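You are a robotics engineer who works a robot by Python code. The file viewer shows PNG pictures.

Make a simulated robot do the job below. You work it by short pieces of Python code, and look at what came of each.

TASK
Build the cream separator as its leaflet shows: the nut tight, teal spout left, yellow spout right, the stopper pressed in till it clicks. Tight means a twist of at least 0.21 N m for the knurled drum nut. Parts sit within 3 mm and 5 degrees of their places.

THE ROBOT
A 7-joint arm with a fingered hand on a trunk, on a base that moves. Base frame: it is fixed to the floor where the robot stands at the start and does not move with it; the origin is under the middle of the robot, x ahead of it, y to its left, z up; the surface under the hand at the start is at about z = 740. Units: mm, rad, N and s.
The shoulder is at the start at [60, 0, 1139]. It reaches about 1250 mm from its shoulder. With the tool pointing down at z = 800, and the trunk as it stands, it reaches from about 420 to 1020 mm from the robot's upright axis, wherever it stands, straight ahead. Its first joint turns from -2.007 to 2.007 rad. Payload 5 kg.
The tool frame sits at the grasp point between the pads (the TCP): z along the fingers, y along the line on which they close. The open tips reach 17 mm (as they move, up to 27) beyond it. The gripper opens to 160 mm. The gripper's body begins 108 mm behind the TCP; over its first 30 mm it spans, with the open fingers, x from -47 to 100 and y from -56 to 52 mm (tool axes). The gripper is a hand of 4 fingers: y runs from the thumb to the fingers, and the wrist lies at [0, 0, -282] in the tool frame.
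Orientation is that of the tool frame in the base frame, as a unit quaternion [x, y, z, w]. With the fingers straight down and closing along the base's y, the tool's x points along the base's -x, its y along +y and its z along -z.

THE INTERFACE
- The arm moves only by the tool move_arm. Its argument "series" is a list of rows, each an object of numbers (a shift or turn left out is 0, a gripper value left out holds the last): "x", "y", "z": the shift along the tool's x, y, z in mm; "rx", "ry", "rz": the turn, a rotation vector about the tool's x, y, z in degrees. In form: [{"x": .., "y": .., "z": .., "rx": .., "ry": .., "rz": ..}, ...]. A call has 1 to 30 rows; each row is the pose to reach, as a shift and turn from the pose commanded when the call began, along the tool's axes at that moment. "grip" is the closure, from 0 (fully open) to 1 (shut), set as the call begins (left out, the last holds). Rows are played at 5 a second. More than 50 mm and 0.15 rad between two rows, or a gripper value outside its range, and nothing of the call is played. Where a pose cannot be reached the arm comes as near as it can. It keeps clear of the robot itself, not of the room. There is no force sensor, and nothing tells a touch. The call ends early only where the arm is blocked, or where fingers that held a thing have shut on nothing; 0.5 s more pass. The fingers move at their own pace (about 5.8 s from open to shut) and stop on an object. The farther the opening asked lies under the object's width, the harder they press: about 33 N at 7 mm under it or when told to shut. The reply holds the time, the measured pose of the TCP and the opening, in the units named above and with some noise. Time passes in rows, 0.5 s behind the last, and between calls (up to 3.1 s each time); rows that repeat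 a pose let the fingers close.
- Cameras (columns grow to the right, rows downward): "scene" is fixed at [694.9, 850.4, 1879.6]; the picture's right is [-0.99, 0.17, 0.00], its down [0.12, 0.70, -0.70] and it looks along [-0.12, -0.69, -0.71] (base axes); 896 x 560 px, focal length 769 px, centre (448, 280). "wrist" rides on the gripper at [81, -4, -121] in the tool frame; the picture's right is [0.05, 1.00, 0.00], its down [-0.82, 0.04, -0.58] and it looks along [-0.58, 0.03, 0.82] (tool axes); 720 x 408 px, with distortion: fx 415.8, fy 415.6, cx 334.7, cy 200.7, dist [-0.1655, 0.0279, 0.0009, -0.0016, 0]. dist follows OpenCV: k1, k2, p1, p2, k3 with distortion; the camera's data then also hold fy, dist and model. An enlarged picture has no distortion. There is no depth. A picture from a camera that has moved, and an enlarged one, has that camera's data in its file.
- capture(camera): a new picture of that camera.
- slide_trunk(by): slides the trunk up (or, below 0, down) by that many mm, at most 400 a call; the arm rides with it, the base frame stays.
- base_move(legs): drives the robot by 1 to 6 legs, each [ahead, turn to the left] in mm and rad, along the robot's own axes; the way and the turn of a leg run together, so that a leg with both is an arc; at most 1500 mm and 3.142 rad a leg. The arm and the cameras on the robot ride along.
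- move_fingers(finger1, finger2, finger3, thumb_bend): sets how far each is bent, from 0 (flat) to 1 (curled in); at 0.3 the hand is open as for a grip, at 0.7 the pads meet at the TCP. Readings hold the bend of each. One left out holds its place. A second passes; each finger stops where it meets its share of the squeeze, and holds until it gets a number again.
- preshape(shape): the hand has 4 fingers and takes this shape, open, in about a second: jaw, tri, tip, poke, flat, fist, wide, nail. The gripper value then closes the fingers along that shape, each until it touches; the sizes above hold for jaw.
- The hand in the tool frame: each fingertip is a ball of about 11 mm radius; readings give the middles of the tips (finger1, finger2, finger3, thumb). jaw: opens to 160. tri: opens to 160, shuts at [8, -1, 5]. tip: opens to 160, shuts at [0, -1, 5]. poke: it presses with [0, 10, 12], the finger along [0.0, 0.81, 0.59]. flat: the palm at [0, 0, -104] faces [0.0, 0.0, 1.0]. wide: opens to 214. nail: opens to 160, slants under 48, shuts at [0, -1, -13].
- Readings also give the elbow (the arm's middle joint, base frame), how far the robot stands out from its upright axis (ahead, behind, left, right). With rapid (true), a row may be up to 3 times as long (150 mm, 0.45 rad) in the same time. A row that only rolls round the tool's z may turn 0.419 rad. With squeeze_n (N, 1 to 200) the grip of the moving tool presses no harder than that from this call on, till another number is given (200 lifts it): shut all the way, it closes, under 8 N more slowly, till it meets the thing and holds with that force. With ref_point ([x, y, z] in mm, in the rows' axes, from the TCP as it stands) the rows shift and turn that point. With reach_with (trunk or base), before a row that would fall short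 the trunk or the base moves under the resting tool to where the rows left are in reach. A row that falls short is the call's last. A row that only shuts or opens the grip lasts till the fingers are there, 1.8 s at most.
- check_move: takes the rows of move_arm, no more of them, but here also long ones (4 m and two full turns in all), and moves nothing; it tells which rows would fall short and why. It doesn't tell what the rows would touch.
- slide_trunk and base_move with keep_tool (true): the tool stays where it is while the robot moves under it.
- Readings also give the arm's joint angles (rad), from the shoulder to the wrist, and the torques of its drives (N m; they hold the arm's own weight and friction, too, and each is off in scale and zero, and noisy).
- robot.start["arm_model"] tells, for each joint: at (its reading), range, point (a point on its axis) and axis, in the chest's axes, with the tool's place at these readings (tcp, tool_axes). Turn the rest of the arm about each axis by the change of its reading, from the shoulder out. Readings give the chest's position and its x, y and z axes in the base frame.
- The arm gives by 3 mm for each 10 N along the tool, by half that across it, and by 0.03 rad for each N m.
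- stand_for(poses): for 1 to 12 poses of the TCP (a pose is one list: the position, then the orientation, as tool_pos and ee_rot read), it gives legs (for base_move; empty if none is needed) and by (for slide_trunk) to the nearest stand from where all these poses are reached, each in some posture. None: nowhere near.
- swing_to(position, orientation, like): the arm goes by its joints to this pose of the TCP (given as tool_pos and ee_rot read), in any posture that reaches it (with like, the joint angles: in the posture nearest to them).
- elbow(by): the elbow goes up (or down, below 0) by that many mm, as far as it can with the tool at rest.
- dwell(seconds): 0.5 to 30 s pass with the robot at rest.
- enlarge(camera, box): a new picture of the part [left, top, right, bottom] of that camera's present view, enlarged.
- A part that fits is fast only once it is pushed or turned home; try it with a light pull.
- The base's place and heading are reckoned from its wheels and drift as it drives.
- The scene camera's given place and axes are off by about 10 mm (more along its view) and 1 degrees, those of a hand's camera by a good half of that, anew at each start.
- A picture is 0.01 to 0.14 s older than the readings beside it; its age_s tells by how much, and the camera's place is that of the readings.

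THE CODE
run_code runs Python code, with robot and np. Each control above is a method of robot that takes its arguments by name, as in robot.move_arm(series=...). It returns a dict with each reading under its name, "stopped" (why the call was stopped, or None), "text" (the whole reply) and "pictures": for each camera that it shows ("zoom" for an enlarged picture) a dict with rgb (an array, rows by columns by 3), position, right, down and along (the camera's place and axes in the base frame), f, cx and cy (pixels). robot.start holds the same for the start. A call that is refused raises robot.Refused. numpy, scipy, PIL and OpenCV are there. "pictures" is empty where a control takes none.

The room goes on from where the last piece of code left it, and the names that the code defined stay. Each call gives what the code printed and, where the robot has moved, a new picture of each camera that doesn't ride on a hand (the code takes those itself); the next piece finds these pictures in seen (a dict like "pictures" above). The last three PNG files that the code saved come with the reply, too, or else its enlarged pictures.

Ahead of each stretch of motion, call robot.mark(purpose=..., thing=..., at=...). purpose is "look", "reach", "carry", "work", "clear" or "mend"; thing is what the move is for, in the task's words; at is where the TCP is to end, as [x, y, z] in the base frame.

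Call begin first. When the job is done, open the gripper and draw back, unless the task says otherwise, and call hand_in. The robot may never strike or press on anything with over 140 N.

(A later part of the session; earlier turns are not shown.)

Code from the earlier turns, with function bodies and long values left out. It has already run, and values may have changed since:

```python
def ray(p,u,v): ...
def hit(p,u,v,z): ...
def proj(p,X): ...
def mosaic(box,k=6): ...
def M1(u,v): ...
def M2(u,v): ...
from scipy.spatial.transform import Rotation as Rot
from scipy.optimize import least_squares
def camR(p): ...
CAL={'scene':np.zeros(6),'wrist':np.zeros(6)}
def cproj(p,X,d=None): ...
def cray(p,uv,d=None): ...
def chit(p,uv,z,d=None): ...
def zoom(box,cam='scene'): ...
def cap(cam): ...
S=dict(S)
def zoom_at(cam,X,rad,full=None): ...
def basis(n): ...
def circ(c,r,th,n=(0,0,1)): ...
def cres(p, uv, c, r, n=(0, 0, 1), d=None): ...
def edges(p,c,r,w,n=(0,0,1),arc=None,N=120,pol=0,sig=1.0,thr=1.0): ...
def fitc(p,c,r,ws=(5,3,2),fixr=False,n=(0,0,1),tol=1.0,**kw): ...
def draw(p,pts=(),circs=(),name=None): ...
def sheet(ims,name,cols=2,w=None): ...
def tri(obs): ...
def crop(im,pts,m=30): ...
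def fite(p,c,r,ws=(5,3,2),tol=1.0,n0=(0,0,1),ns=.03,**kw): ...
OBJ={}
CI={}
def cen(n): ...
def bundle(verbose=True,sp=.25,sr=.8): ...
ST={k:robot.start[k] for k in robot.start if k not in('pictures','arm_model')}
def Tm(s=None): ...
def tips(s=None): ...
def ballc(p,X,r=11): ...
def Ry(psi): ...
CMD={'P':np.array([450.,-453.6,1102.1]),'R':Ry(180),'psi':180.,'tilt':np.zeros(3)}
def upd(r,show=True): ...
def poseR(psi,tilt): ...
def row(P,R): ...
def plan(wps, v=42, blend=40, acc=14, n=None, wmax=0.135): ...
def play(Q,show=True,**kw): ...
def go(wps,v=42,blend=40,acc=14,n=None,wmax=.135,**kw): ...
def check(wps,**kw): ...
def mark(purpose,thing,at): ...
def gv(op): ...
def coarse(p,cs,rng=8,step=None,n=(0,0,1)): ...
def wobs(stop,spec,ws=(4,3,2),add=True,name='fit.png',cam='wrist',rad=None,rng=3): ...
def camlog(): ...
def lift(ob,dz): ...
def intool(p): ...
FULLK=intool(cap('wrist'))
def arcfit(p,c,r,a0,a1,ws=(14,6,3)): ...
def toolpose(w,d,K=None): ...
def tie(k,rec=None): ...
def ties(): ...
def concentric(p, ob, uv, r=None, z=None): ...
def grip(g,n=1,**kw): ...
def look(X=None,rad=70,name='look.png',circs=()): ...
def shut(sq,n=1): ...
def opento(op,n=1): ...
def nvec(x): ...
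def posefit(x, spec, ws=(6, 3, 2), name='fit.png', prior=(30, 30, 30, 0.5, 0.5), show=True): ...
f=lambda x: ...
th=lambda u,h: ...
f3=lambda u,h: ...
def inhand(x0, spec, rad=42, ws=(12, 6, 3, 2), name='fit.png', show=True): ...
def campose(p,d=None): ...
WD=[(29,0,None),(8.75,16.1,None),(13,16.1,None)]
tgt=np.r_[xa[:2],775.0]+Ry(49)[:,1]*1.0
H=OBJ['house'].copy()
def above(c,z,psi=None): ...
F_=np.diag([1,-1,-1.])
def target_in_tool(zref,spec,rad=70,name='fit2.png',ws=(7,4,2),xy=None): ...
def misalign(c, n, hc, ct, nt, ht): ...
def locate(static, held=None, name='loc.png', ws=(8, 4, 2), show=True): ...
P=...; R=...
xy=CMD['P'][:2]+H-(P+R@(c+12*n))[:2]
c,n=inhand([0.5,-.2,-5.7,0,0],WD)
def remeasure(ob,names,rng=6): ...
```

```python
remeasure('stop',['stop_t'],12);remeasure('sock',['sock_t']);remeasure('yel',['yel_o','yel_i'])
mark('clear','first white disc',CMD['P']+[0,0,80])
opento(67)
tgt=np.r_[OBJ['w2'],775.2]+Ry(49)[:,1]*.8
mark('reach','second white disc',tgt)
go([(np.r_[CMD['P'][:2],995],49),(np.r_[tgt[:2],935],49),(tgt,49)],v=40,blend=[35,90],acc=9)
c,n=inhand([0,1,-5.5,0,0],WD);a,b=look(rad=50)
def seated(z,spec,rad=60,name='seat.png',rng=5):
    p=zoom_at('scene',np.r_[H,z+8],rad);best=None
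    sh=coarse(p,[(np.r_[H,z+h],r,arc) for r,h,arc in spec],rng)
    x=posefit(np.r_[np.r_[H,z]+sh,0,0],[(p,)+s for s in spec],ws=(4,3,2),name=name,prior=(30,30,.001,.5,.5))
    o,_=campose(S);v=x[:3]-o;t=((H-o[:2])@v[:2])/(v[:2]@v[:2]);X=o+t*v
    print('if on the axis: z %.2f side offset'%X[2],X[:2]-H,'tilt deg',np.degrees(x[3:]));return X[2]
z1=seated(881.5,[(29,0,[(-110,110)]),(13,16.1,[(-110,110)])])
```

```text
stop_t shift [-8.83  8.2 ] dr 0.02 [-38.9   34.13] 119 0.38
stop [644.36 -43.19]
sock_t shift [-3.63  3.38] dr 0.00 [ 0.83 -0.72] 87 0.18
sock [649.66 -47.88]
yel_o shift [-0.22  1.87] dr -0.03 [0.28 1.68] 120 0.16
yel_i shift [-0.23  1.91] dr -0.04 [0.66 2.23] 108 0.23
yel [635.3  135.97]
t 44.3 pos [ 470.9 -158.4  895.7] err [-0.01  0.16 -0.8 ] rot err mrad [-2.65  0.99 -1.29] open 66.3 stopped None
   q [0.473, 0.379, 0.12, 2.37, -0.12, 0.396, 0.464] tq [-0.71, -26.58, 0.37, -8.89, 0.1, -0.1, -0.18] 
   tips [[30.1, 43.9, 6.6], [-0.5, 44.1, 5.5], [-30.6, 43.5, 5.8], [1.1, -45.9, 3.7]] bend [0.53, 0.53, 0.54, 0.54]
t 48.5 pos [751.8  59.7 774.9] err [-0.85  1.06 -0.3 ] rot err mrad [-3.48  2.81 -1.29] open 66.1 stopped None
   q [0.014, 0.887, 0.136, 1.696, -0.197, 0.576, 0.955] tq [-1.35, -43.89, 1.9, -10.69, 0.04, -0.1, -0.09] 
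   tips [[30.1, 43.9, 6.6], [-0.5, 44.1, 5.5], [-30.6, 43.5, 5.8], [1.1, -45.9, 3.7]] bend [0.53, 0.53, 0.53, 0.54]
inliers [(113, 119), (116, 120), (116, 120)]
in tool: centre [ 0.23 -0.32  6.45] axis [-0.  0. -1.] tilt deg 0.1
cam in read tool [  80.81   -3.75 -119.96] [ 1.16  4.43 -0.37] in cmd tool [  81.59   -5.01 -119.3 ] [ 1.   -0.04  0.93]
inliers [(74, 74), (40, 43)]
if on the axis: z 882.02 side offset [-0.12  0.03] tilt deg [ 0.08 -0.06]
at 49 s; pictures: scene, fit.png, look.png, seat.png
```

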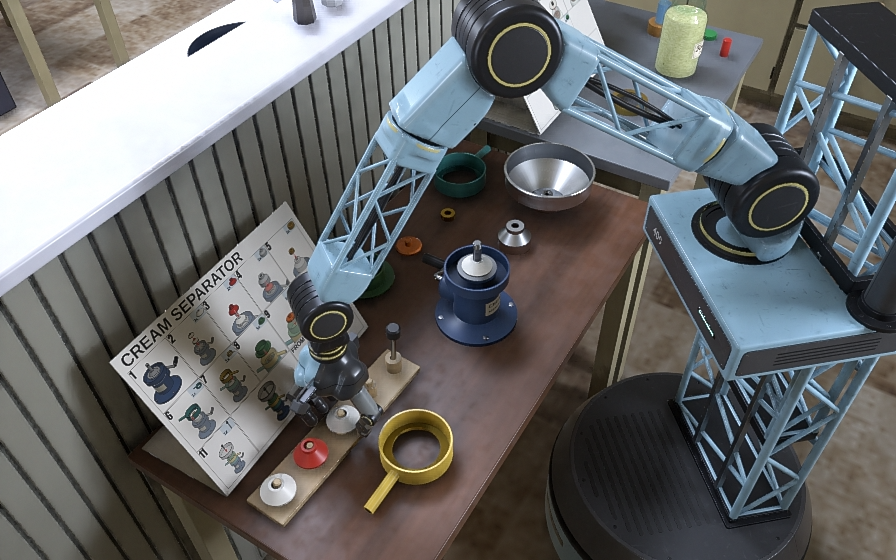

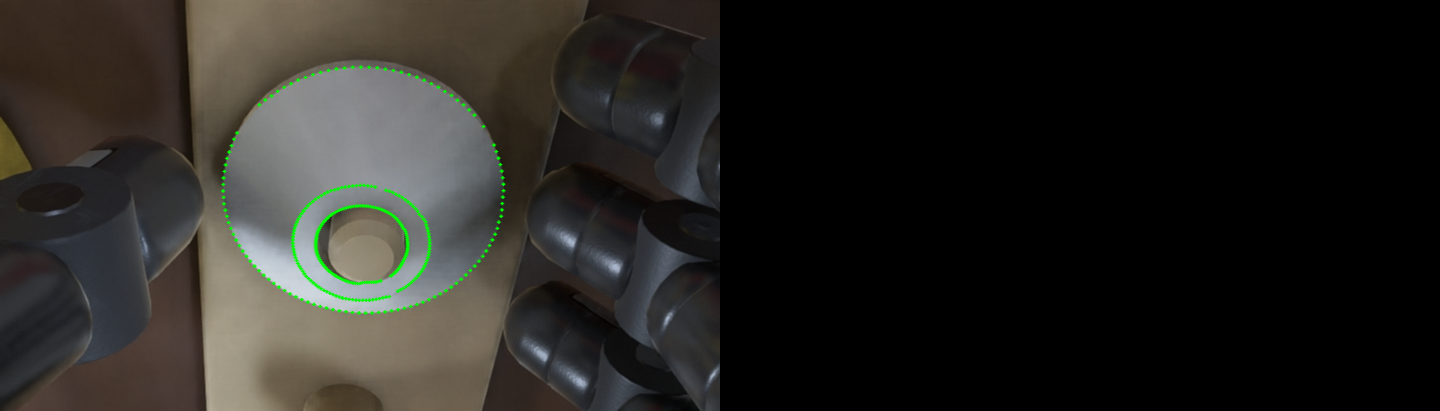

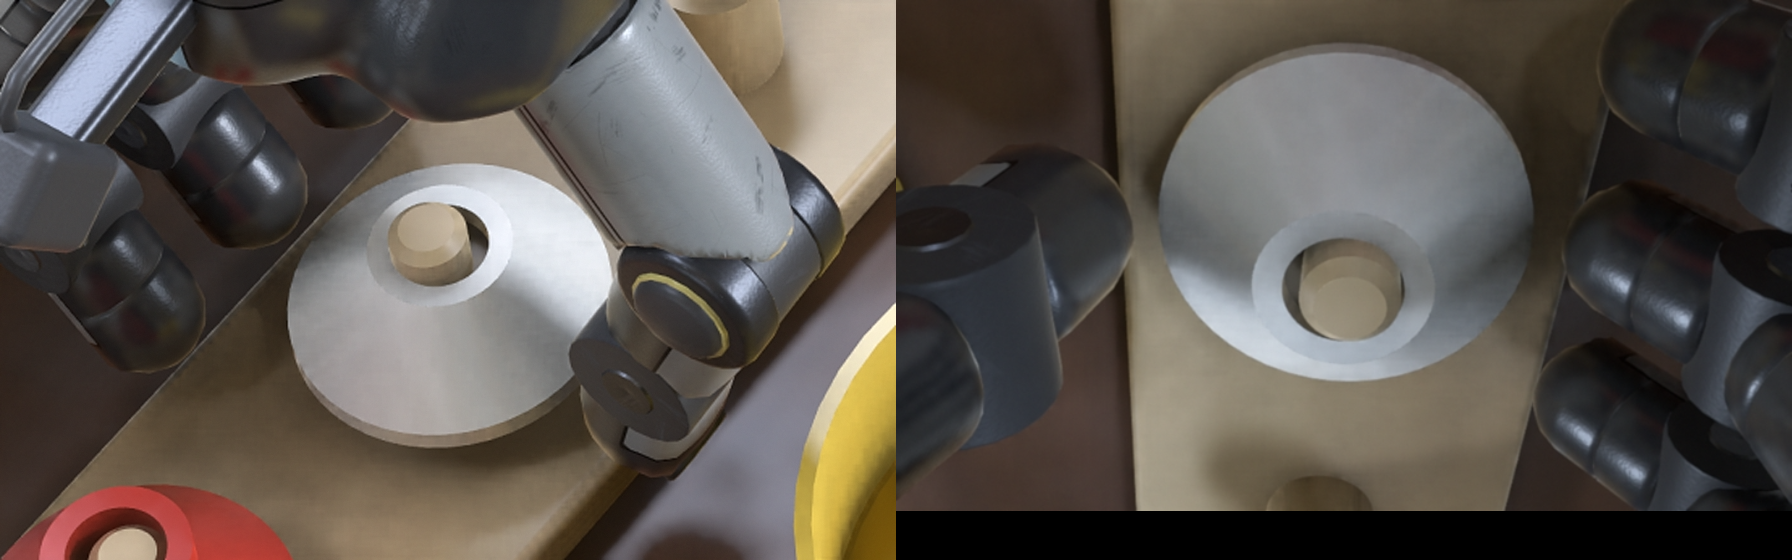

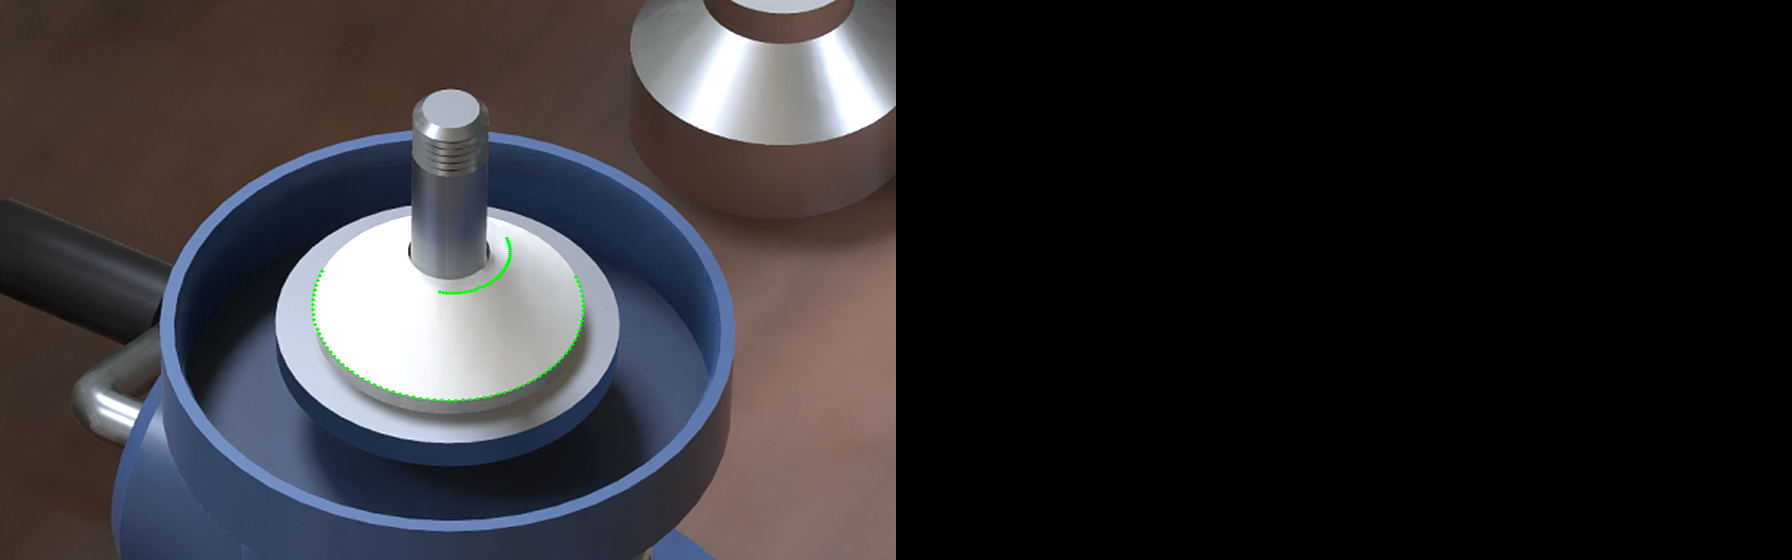

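```python
def tiltdeg(n):return np.degrees(np.arccos(-n[2]))
def pinch_disc(c,spec):
    d=CMD['R']@(c-[0.3,-.7,5.3]);print('adjust',d)
    if np.linalg.norm(d)>.7: go([(CMD['P']+d,None)],n=3,grip=gv(54))
    else: opento(54)
    c,n=inhand([.3,0,-5.4,0,0],spec);assert tiltdeg(n)<2 and ST['opening']<56.5;return c,n
def carry_disc(c,spec,thing,sspec,zh=936.5):
    mark('carry',thing,np.r_[H,897])
    o=np.array([.45,-.15,0])
    go([(np.r_[CMD['P'][:2],950],49),(above(c,990)+o,49),(above(c,zh)+o,49)],v=32,blend=[70,30],acc=6)
    c,n=inhand(np.r_[F_@c,0,0],spec)
    P,R=locate([[('h_plate',[(-90,90)])],[('hood_o',None),('hood_i',None)]],(c,n,sspec))
    h=P+R@(c+12*n);print('hole',h,'off',h[:2]-H);return c,n,h
WS=[(8.75,16.1,None),(29,0,[(-100,70)])]
c,n=pinch_disc(c,WD)
c,n,h=carry_disc(c,WD,'second white disc',WS)
```

```text
adjust [ 0.24 -0.3  -1.15]
t 50.0 pos [753.   59.1 773.8] err [ 0.11  0.76 -0.25] rot err mrad [-2.65  0.99 -1.29] open 51.5 stopped None
   q [0.014, 0.887, 0.136, 1.696, -0.199, 0.572, 0.955] tq [0.5, -42.81, 1.5, -9.93, -0.04, 0.15, -0.1] 
   tips [[30.0, 35.5, 6.5], [-0.2, 39.4, 6.8], [-29.9, 35.5, 6.1], [0.9, -38.7, 4.5]] bend [0.58, 0.56, 0.57, 0.57]
inliers [(103, 118), (103, 120), (115, 120)]
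in tool: centre [0.17 1.32 5.6 ] axis [ 0.  0. -1.] tilt deg 0.1
t 55.1 pos [ 469.7 -158.6  935.2] err [-0.21 -1.07 -1.3 ] rot err mrad [-2.65  0.99 -1.29] open 52.4 stopped None
   q [0.501, 0.295, 0.147, 2.36, -0.096, 0.492, 0.44] tq [-0.61, -25.16, 0.9, -9.41, 0.16, -0.36, -0.02] 
   tips [[31.2, 35.7, 6.7], [0.5, 39.0, 6.0], [-29.9, 35.5, 6.1], [0.3, -39.6, 4.2]] bend [0.57, 0.56, 0.57, 0.57]
inliers [(105, 116), (119, 120), (104, 117)]
in tool: centre [-0.08  0.94  6.16] axis [-0.   -0.01 -1.  ] tilt deg 0.7
inliers [(60, 60), (120, 120), (120, 120), (120, 120), (56, 57)]
true-cmd [-0.1  -0.67 -0.76] [-1.3  -1.49 -1.09] true-read [0.11 0.39 0.54] true-camread [-0.75  0.1   1.37]
hole [ 470.36 -158.78  941.58] off [-0.21 -0.66]
at 55 s; pictures: scene, fit.png, loc.png
```

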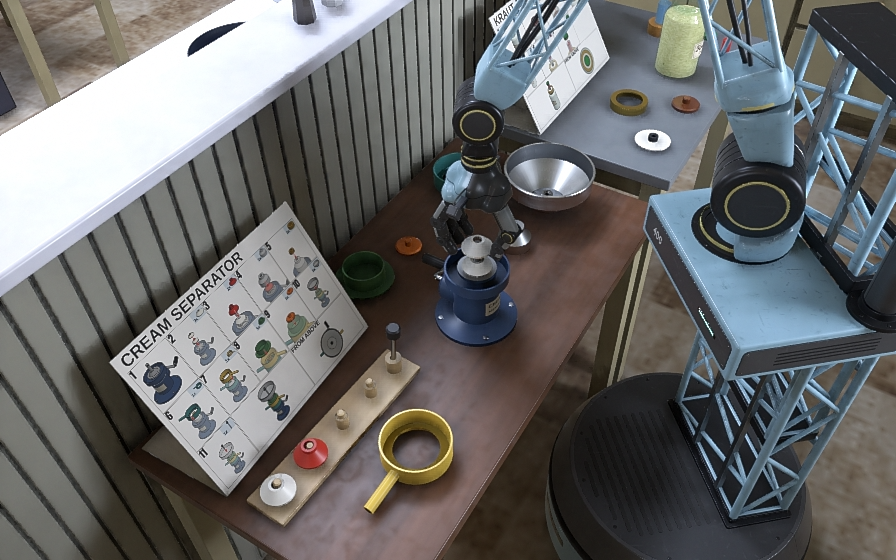

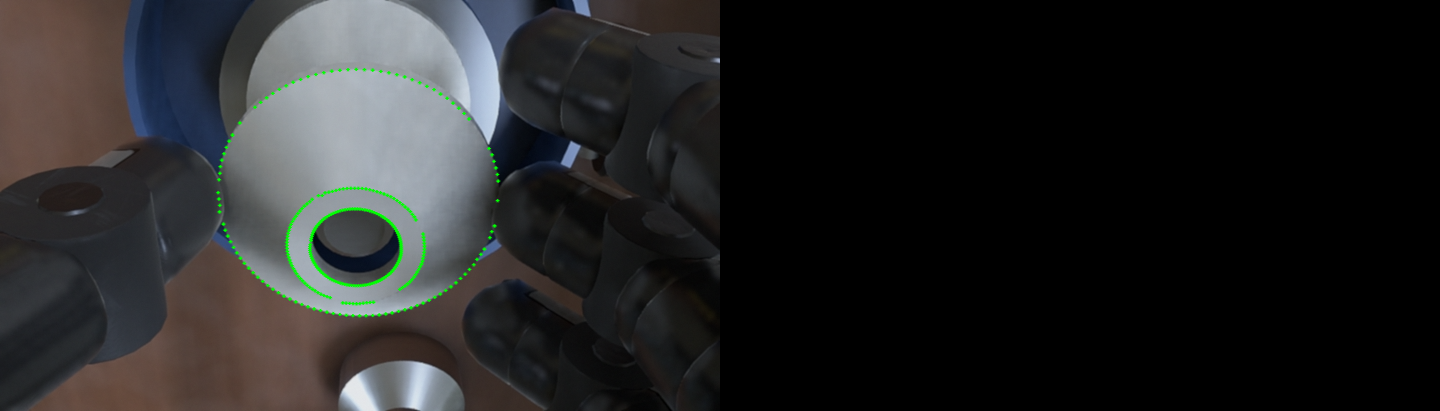

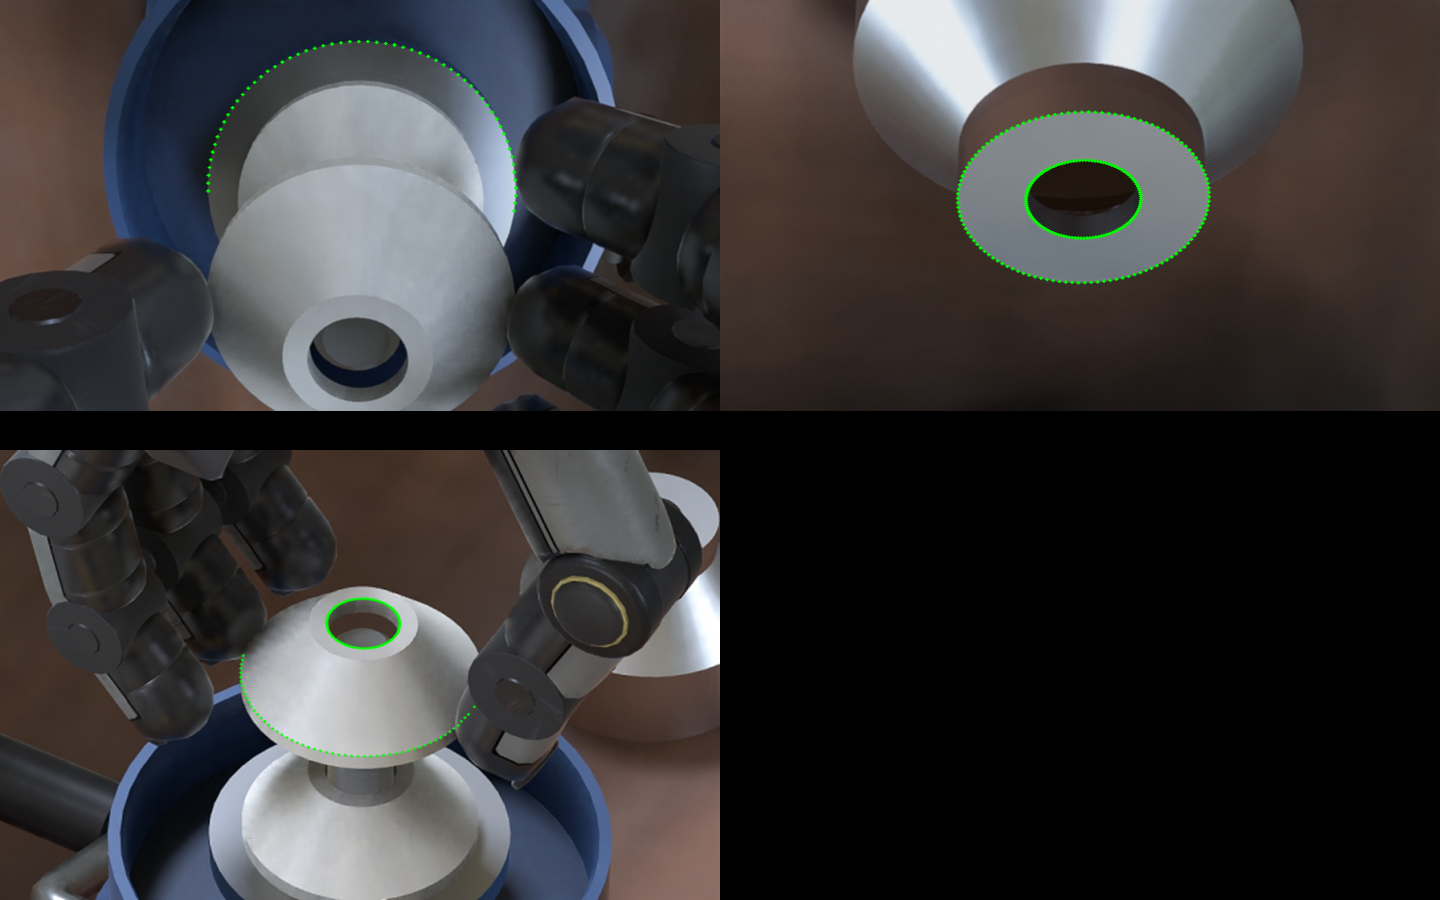

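```python
def set_disc(c,h,spec,z,thing):
    xy=CMD['P'][:2]+(H-h[:2])*.8
    go([(np.r_[xy,CMD['P'][2]-2],49),(np.r_[xy,z],49)],v=6,acc=2,blend=1)
    c2,n2=inhand(np.r_[F_@c,0,0],spec);assert np.linalg.norm(c2-c)<2.5 and tiltdeg(n2)<4
    mark('clear',thing,CMD['P']+[0,0,80]);opento(67)
def reach_disc(ob,thing,spec):
    tgt=np.r_[OBJ[ob],774.5]+Ry(49)[:,1]*1.0
    mark('reach',thing,tgt)
    go([(np.r_[CMD['P'][:2],995],49),(np.r_[tgt[:2],915],49),(tgt,49)],v=44,blend=[35,80],acc=9)
    c,n=inhand([0,1,-5.5,0,0],spec);look(rad=50);return c
remeasure('w3',['w3_r','w3_i'])
set_disc(c,h,WD,896.5,'second white disc')
c=reach_disc('w3','third white disc',WD)
z2=seated(886.3,[(29,0,[(-110,110)]),(13,16.1,[(-110,110)])])
```

```text
w3_r shift [-0.72  0.55] dr -0.04 [1.04 0.07] 60 0.11
w3_i shift [-0.75  0.62] dr 0.00 [ 1.02 -0.6 ] 67 0.08
w3 [866.88 175.76]
t 57.4 pos [ 469.9 -156.4  895.9] err [-0.18  0.6  -0.6 ] rot err mrad [-2.65  0.99 -1.29] open 52.4 stopped None
   q [0.473, 0.377, 0.12, 2.374, -0.12, 0.396, 0.466] tq [-1.32, -26.24, 2.03, -8.35, 0.07, -0.18, -0.12] 
   tips [[31.2, 35.7, 6.7], [0.5, 39.0, 6.0], [-29.9, 35.5, 6.1], [0.3, -39.6, 4.2]] bend [0.57, 0.56, 0.57, 0.57]
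inliers [(102, 117), (93, 117), (94, 113)]
in tool: centre [0.01 0.95 5.93] axis [-0.   -0.01 -1.  ] tilt deg 0.7
t 58.8 pos [ 470.1 -156.5  896.1] err [ 0.02  0.5  -0.4 ] rot err mrad [-2.65  0.99 -1.29] open 66.2 stopped None
   q [0.473, 0.377, 0.12, 2.374, -0.12, 0.396, 0.466] tq [-0.23, -25.6, 1.71, -8.71, 0.21, -0.21, -0.06] 
   tips [[30.0, 44.2, 6.5], [0.1, 43.8, 6.1], [-29.8, 43.5, 6.3], [-0.2, -46.4, 3.4]] bend [0.53, 0.53, 0.54, 0.54]
t 63.5 pos [866.9 174.9 772.9] err [-0.73 -0.2  -1.6 ] rot err mrad [-3.48  2.81 -1.29] open 66.2 stopped None
   q [-0.129, 1.084, 0.152, 1.244, -0.183, 0.829, 1.04] tq [-0.1, -51.33, 3.52, -13.35, 0.11, -0.13, -0.2] 
   tips [[30.0, 44.2, 6.5], [0.1, 43.8, 6.1], [-30.0, 43.9, 6.4], [-0.2, -46.4, 3.4]] bend [0.53, 0.53, 0.54, 0.54]
inliers [(113, 120), (87, 96), (107, 116)]
in tool: centre [ 0.72 -0.5   4.23] axis [-0.  0. -1.] tilt deg 0.1
cam in read tool [  81.33   -4.21 -121.07] [ 1.08  6.08 -3.83] in cmd tool [  81.24   -4.55 -119.1 ] [ 0.92  1.61 -2.53]
inliers [(73, 74), (42, 43)]
if on the axis: z 887.20 side offset [-0.5   0.11] tilt deg [-0.03  0.02]
at 63 s; pictures: scene, fit.png, look.png, seat.png
```

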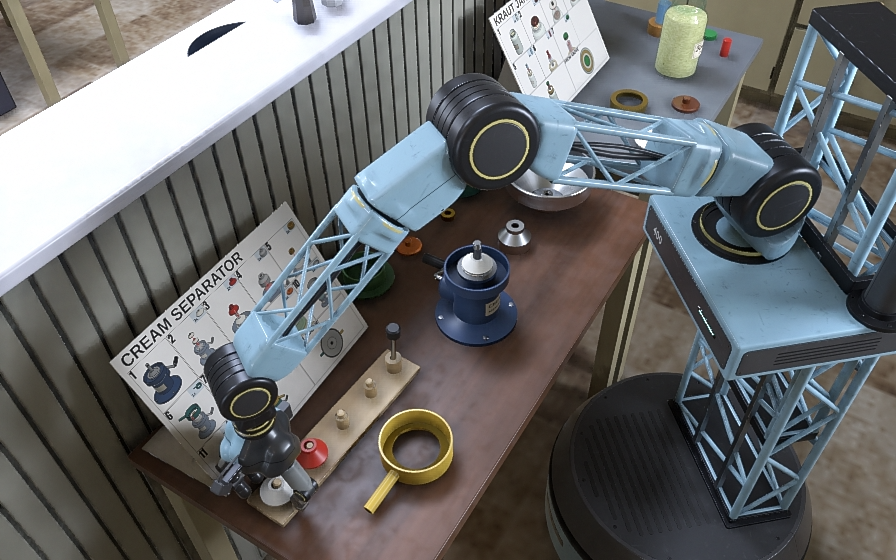

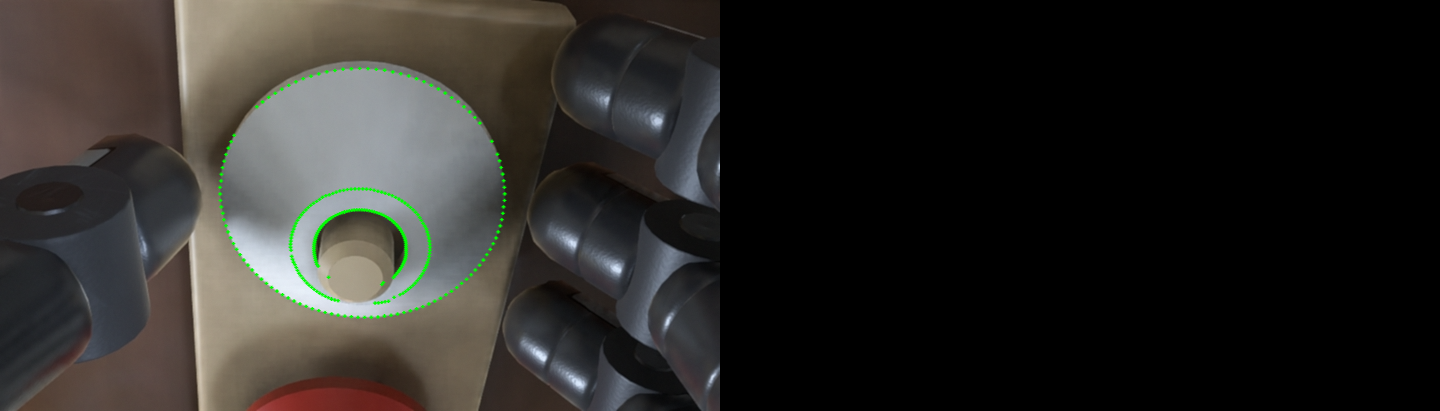

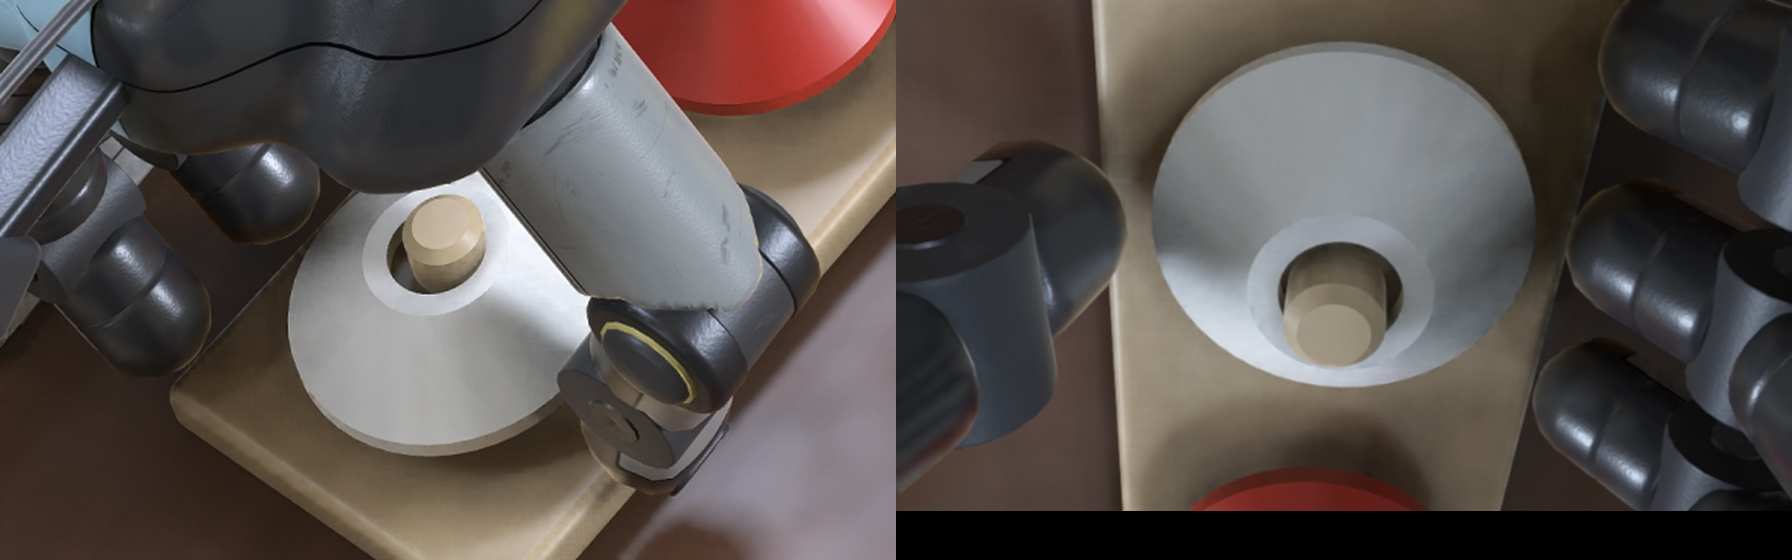

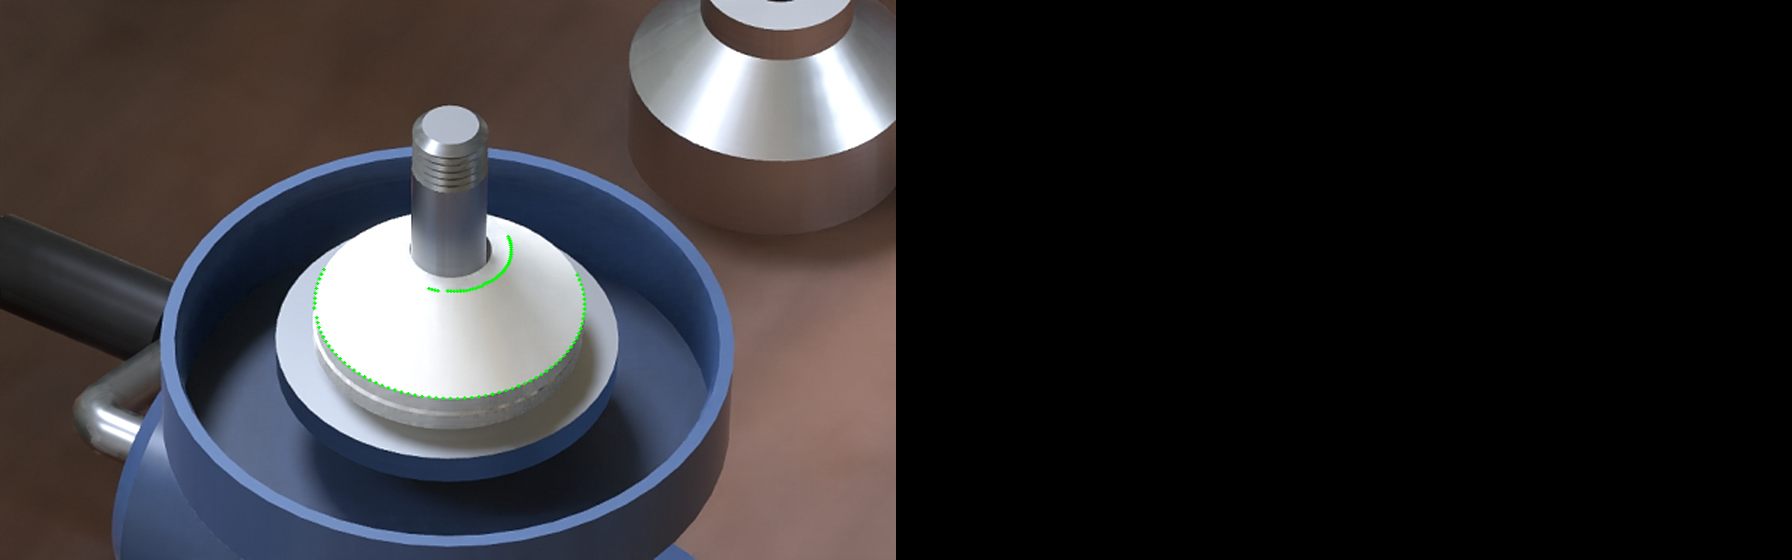

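```python
c,n=pinch_disc(c+[0,-.3,0.3],WD)
c,n,h=carry_disc(c,WD,'third white disc',WS)
```

```text
adjust [0.2  0.39 0.77]
t 65.0 pos [867.5 174.  774.2] err [-0.34 -1.49 -1.07] rot err mrad [-2.65  0.99 -1.29] open 53.1 stopped None
   q [-0.129, 1.082, 0.152, 1.243, -0.183, 0.833, 1.04] tq [-0.94, -49.42, 2.09, -14.45, 0.07, -0.3, -0.13] 
   tips [[29.6, 35.0, 5.8], [0.5, 39.4, 5.4], [-30.2, 36.2, 6.2], [-0.4, -39.1, 3.8]] bend [0.58, 0.56, 0.57, 0.57]
inliers [(105, 117), (88, 100), (111, 112)]
in tool: centre [0.27 1.27 4.74] axis [-0.08  0.01 -1.  ] tilt deg 4.4
Traceback (most recent call last):
  File "code40", line 1, in <module>
    c,n=pinch_disc(c+[0,-.3,0.3],WD)
        ~~~~~~~~~~^^^^^^^^^^^^^^^^^^
  File "code38", line 6, in pinch_disc
    c,n=inhand([.3,0,-5.4,0,0],spec);assert tiltdeg(n)<2 and ST['opening']<56.5;return c,n
                                            ^^^^^^^^^^^^^^^^^^^^^^^^^^^^^^^^^^^
AssertionError
at 65 s; pictures: scene, fit.png
```

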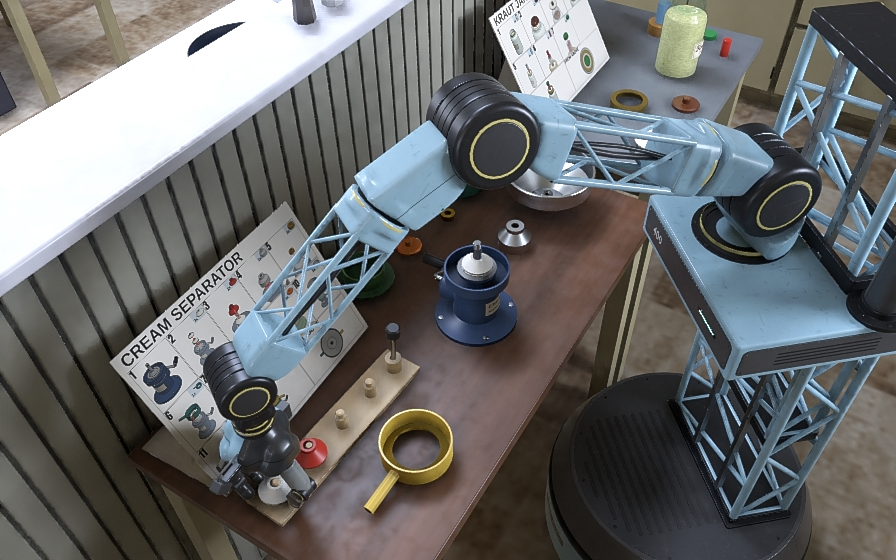

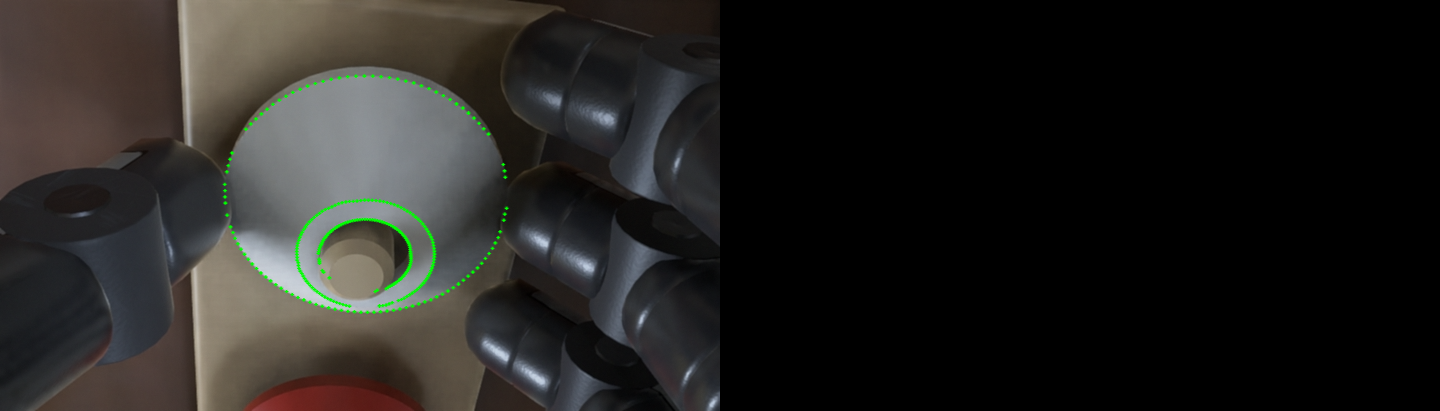

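```python
def leveltilt(n,psi):
    v=Ry(psi)@n;ax=np.cross(v,[0,0,1.]);s=np.linalg.norm(ax);return ax*(np.arcsin(s)/s if s>1e-9 else 1)
def hand_for(c,n,X,psi,level=True):
    t=leveltilt(n,psi) if level else np.zeros(3);return (np.asarray(X,float)-poseR(psi,t)@c,psi,t)
def x0_(c,n):m=F_@n;return np.r_[F_@c,-m[1],m[0]]
def carry_disc(c,n,spec,thing,sspec,zh=932):
    mark('carry',thing,np.r_[H,900]);o=H+[.3,.1]
    go([(np.r_[CMD['P'][:2],950],49),hand_for(c,n,np.r_[o,985],49),hand_for(c,n,np.r_[o,zh],49)],v=36,blend=[70,30],acc=6)
    c,n=inhand(x0_(c,n),spec)
    P,R=locate([[('h_plate',[(-90,90)])],[('hood_o',None),('hood_i',None)]],(c,n,sspec))
    h=P+R@(c+12*n);print('hole',h,'off',h[:2]-H,'axis',R@n);return c,n,h
c,n,h=carry_disc(c,n,WD,'third white disc',WS)
```

```text
t 70.5 pos [ 470.7 -158.9  935.8] err [-0.11  0.03 -0.42] rot err mrad [-2.72 -0.34  0.54] open 53.4 stopped None
   q [0.506, 0.3, 0.148, 2.353, -0.082, 0.506, 0.422] tq [-1.62, -24.54, 0.84, -10.11, -0.08, -0.16, -0.03] 
   tips [[29.7, 36.7, 7.2], [-0.2, 39.0, 7.3], [-30.6, 37.1, 5.6], [-0.1, -38.9, 4.2]] bend [0.57, 0.56, 0.57, 0.57]
inliers [(109, 116), (117, 120), (111, 118)]
in tool: centre [0.28 0.83 5.3 ] axis [-0.03  0.   -1.  ] tilt deg 1.6
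inliers [(60, 60), (120, 120), (120, 120), (120, 120), (52, 56)]
true-cmd [-0.6  -0.03 -0.01] [ 1.63 -0.75  0.13] true-read [-0.49 -0.06  0.41] true-camread [-0.42 -0.69  0.95]
hole [ 470.88 -159.64  942.9 ] off [ 0.31 -1.52] axis [-0.01 -0.03  1.  ]
at 71 s; pictures: scene, fit.png, loc.png
```

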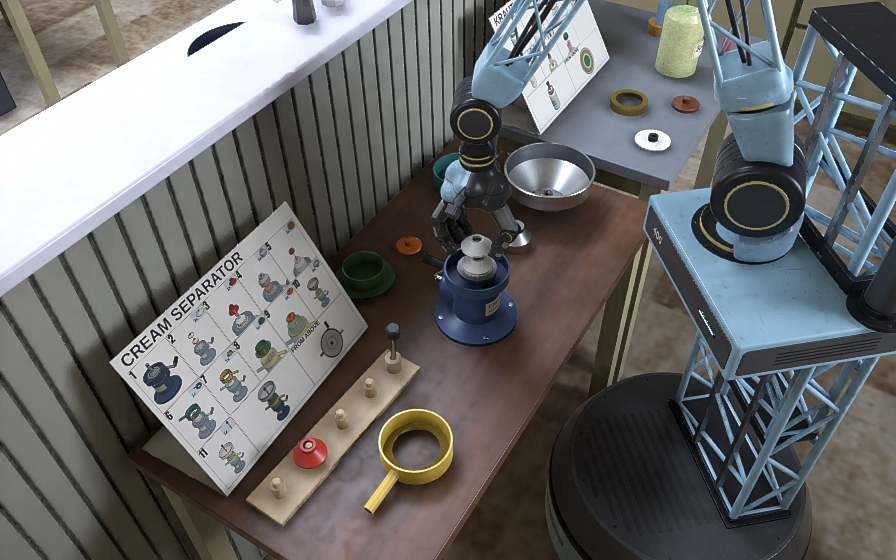

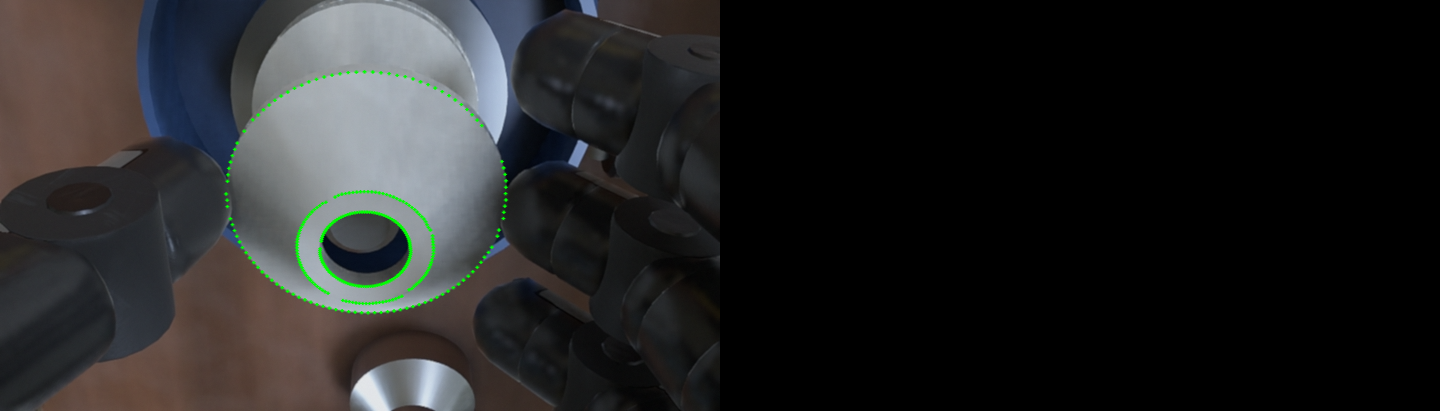

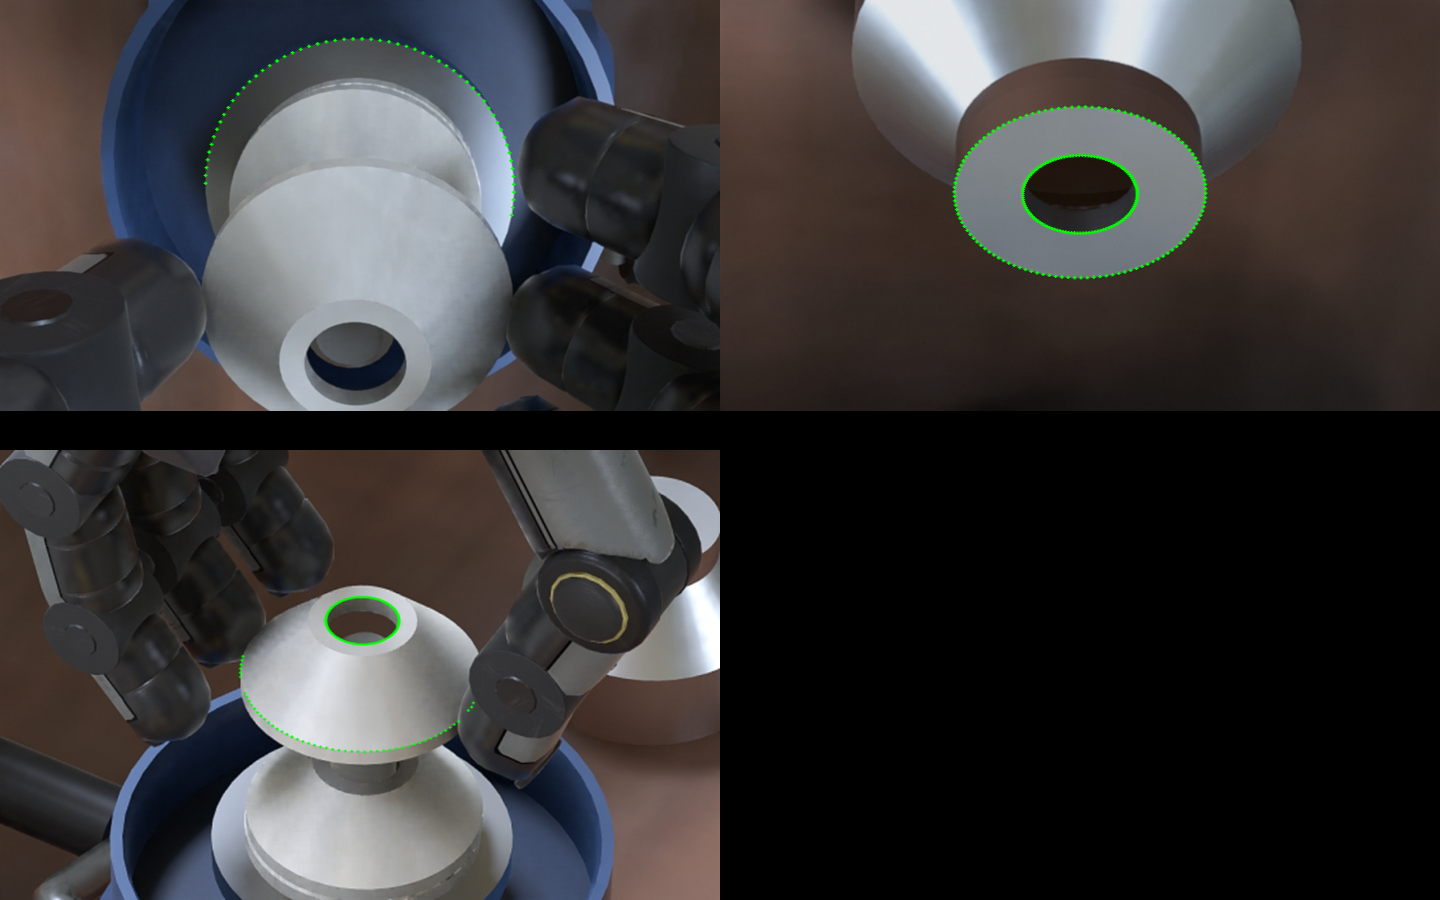

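```python
remeasure('red',['red_o','red_i'])
RD=[(29,0,[(-140,140)]),(8.75,24,None),(13,24,None)]
set_disc(c,h,WD,898.8,'third white disc')
tgt=np.r_[OBJ['red'],775.0]-Ry(49)[:,1]*.3
mark('reach','red disc',tgt)
go([(np.r_[CMD['P'][:2],995],49),(np.r_[tgt[:2],915],49),(tgt,49)],v=44,blend=[35,80],acc=9)
c,n=inhand([0,-.7,-5.5,0,0],RD);look(rad=50)
z3=seated(892,[(29,0,[(-110,110)]),(13,16.1,[(-110,110)])],rng=2.5)
```

```text
red_o shift [-0.38  0.56] dr 0.01 [ 0.13 -0.53] 120 0.19
red_i shift [-0.37  0.55] dr -0.00 [-0.28  3.13] 120 0.15
red [812.3  116.55]
t 72.8 pos [ 471.1 -157.1  897.8] err [ 0.54  0.61 -1.  ] rot err mrad [-2.72 -0.34  0.54] open 53.4 stopped None
   q [0.482, 0.379, 0.126, 2.365, -0.105, 0.414, 0.447] tq [-1.14, -26.7, 1.23, -8.09, 0.03, -0.04, -0.11] 
   tips [[29.7, 36.7, 7.2], [-0.2, 39.0, 7.3], [-30.6, 37.1, 5.6], [-0.1, -38.9, 4.2]] bend [0.57, 0.56, 0.57, 0.57]
inliers [(106, 117), (91, 103), (94, 109)]
in tool: centre [0.38 0.62 4.83] axis [ 0.   -0.01 -1.  ] tilt deg 0.5
t 74.0 pos [ 471.  -157.   898.3] err [ 0.44  0.71 -0.5 ] rot err mrad [-2.72 -0.34  0.54] open 65.8 stopped None
   q [0.482, 0.377, 0.126, 2.365, -0.105, 0.415, 0.447] tq [-1.4, -26.18, 0.66, -8.47, 0.07, -0.06, -0.22] 
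   tips [[29.8, 43.4, 6.8], [-0.4, 43.8, 6.7], [-30.7, 44.5, 5.1], [-0.1, -45.7, 4.4]] bend [0.53, 0.53, 0.54, 0.54]
t 78.4 pos [812.4 117.4 774.7] err [ 0.33  0.65 -0.3 ] rot err mrad [-3.55  1.48  0.55] open 66.0 stopped None
   q [-0.047, 0.979, 0.159, 1.48, -0.19, 0.707, 0.998] tq [-0.99, -48.3, 3.25, -11.84, 0.24, -0.25, -0.11] 
   tips [[29.8, 43.4, 6.8], [-0.4, 43.8, 6.7], [-30.7, 44.5, 5.1], [-0.1, -45.7, 4.4]] bend [0.53, 0.53, 0.53, 0.53]
inliers [(87, 93), (115, 120), (118, 120)]
in tool: centre [0.25 0.73 5.83] axis [-0.   -0.01 -1.  ] tilt deg 0.8
cam in read tool [  80.28   -4.52 -121.18] [ 0.96  5.94 -1.44] in cmd tool [  81.42   -4.88 -120.58] [-0.25  2.28 -1.95]
inliers [(72, 74), (43, 44)]
if on the axis: z 893.04 side offset [ 0.38 -0.08] tilt deg [ 0.01 -0.09]
at 78 s; pictures: scene, fit.png, look.png, seat.png
```

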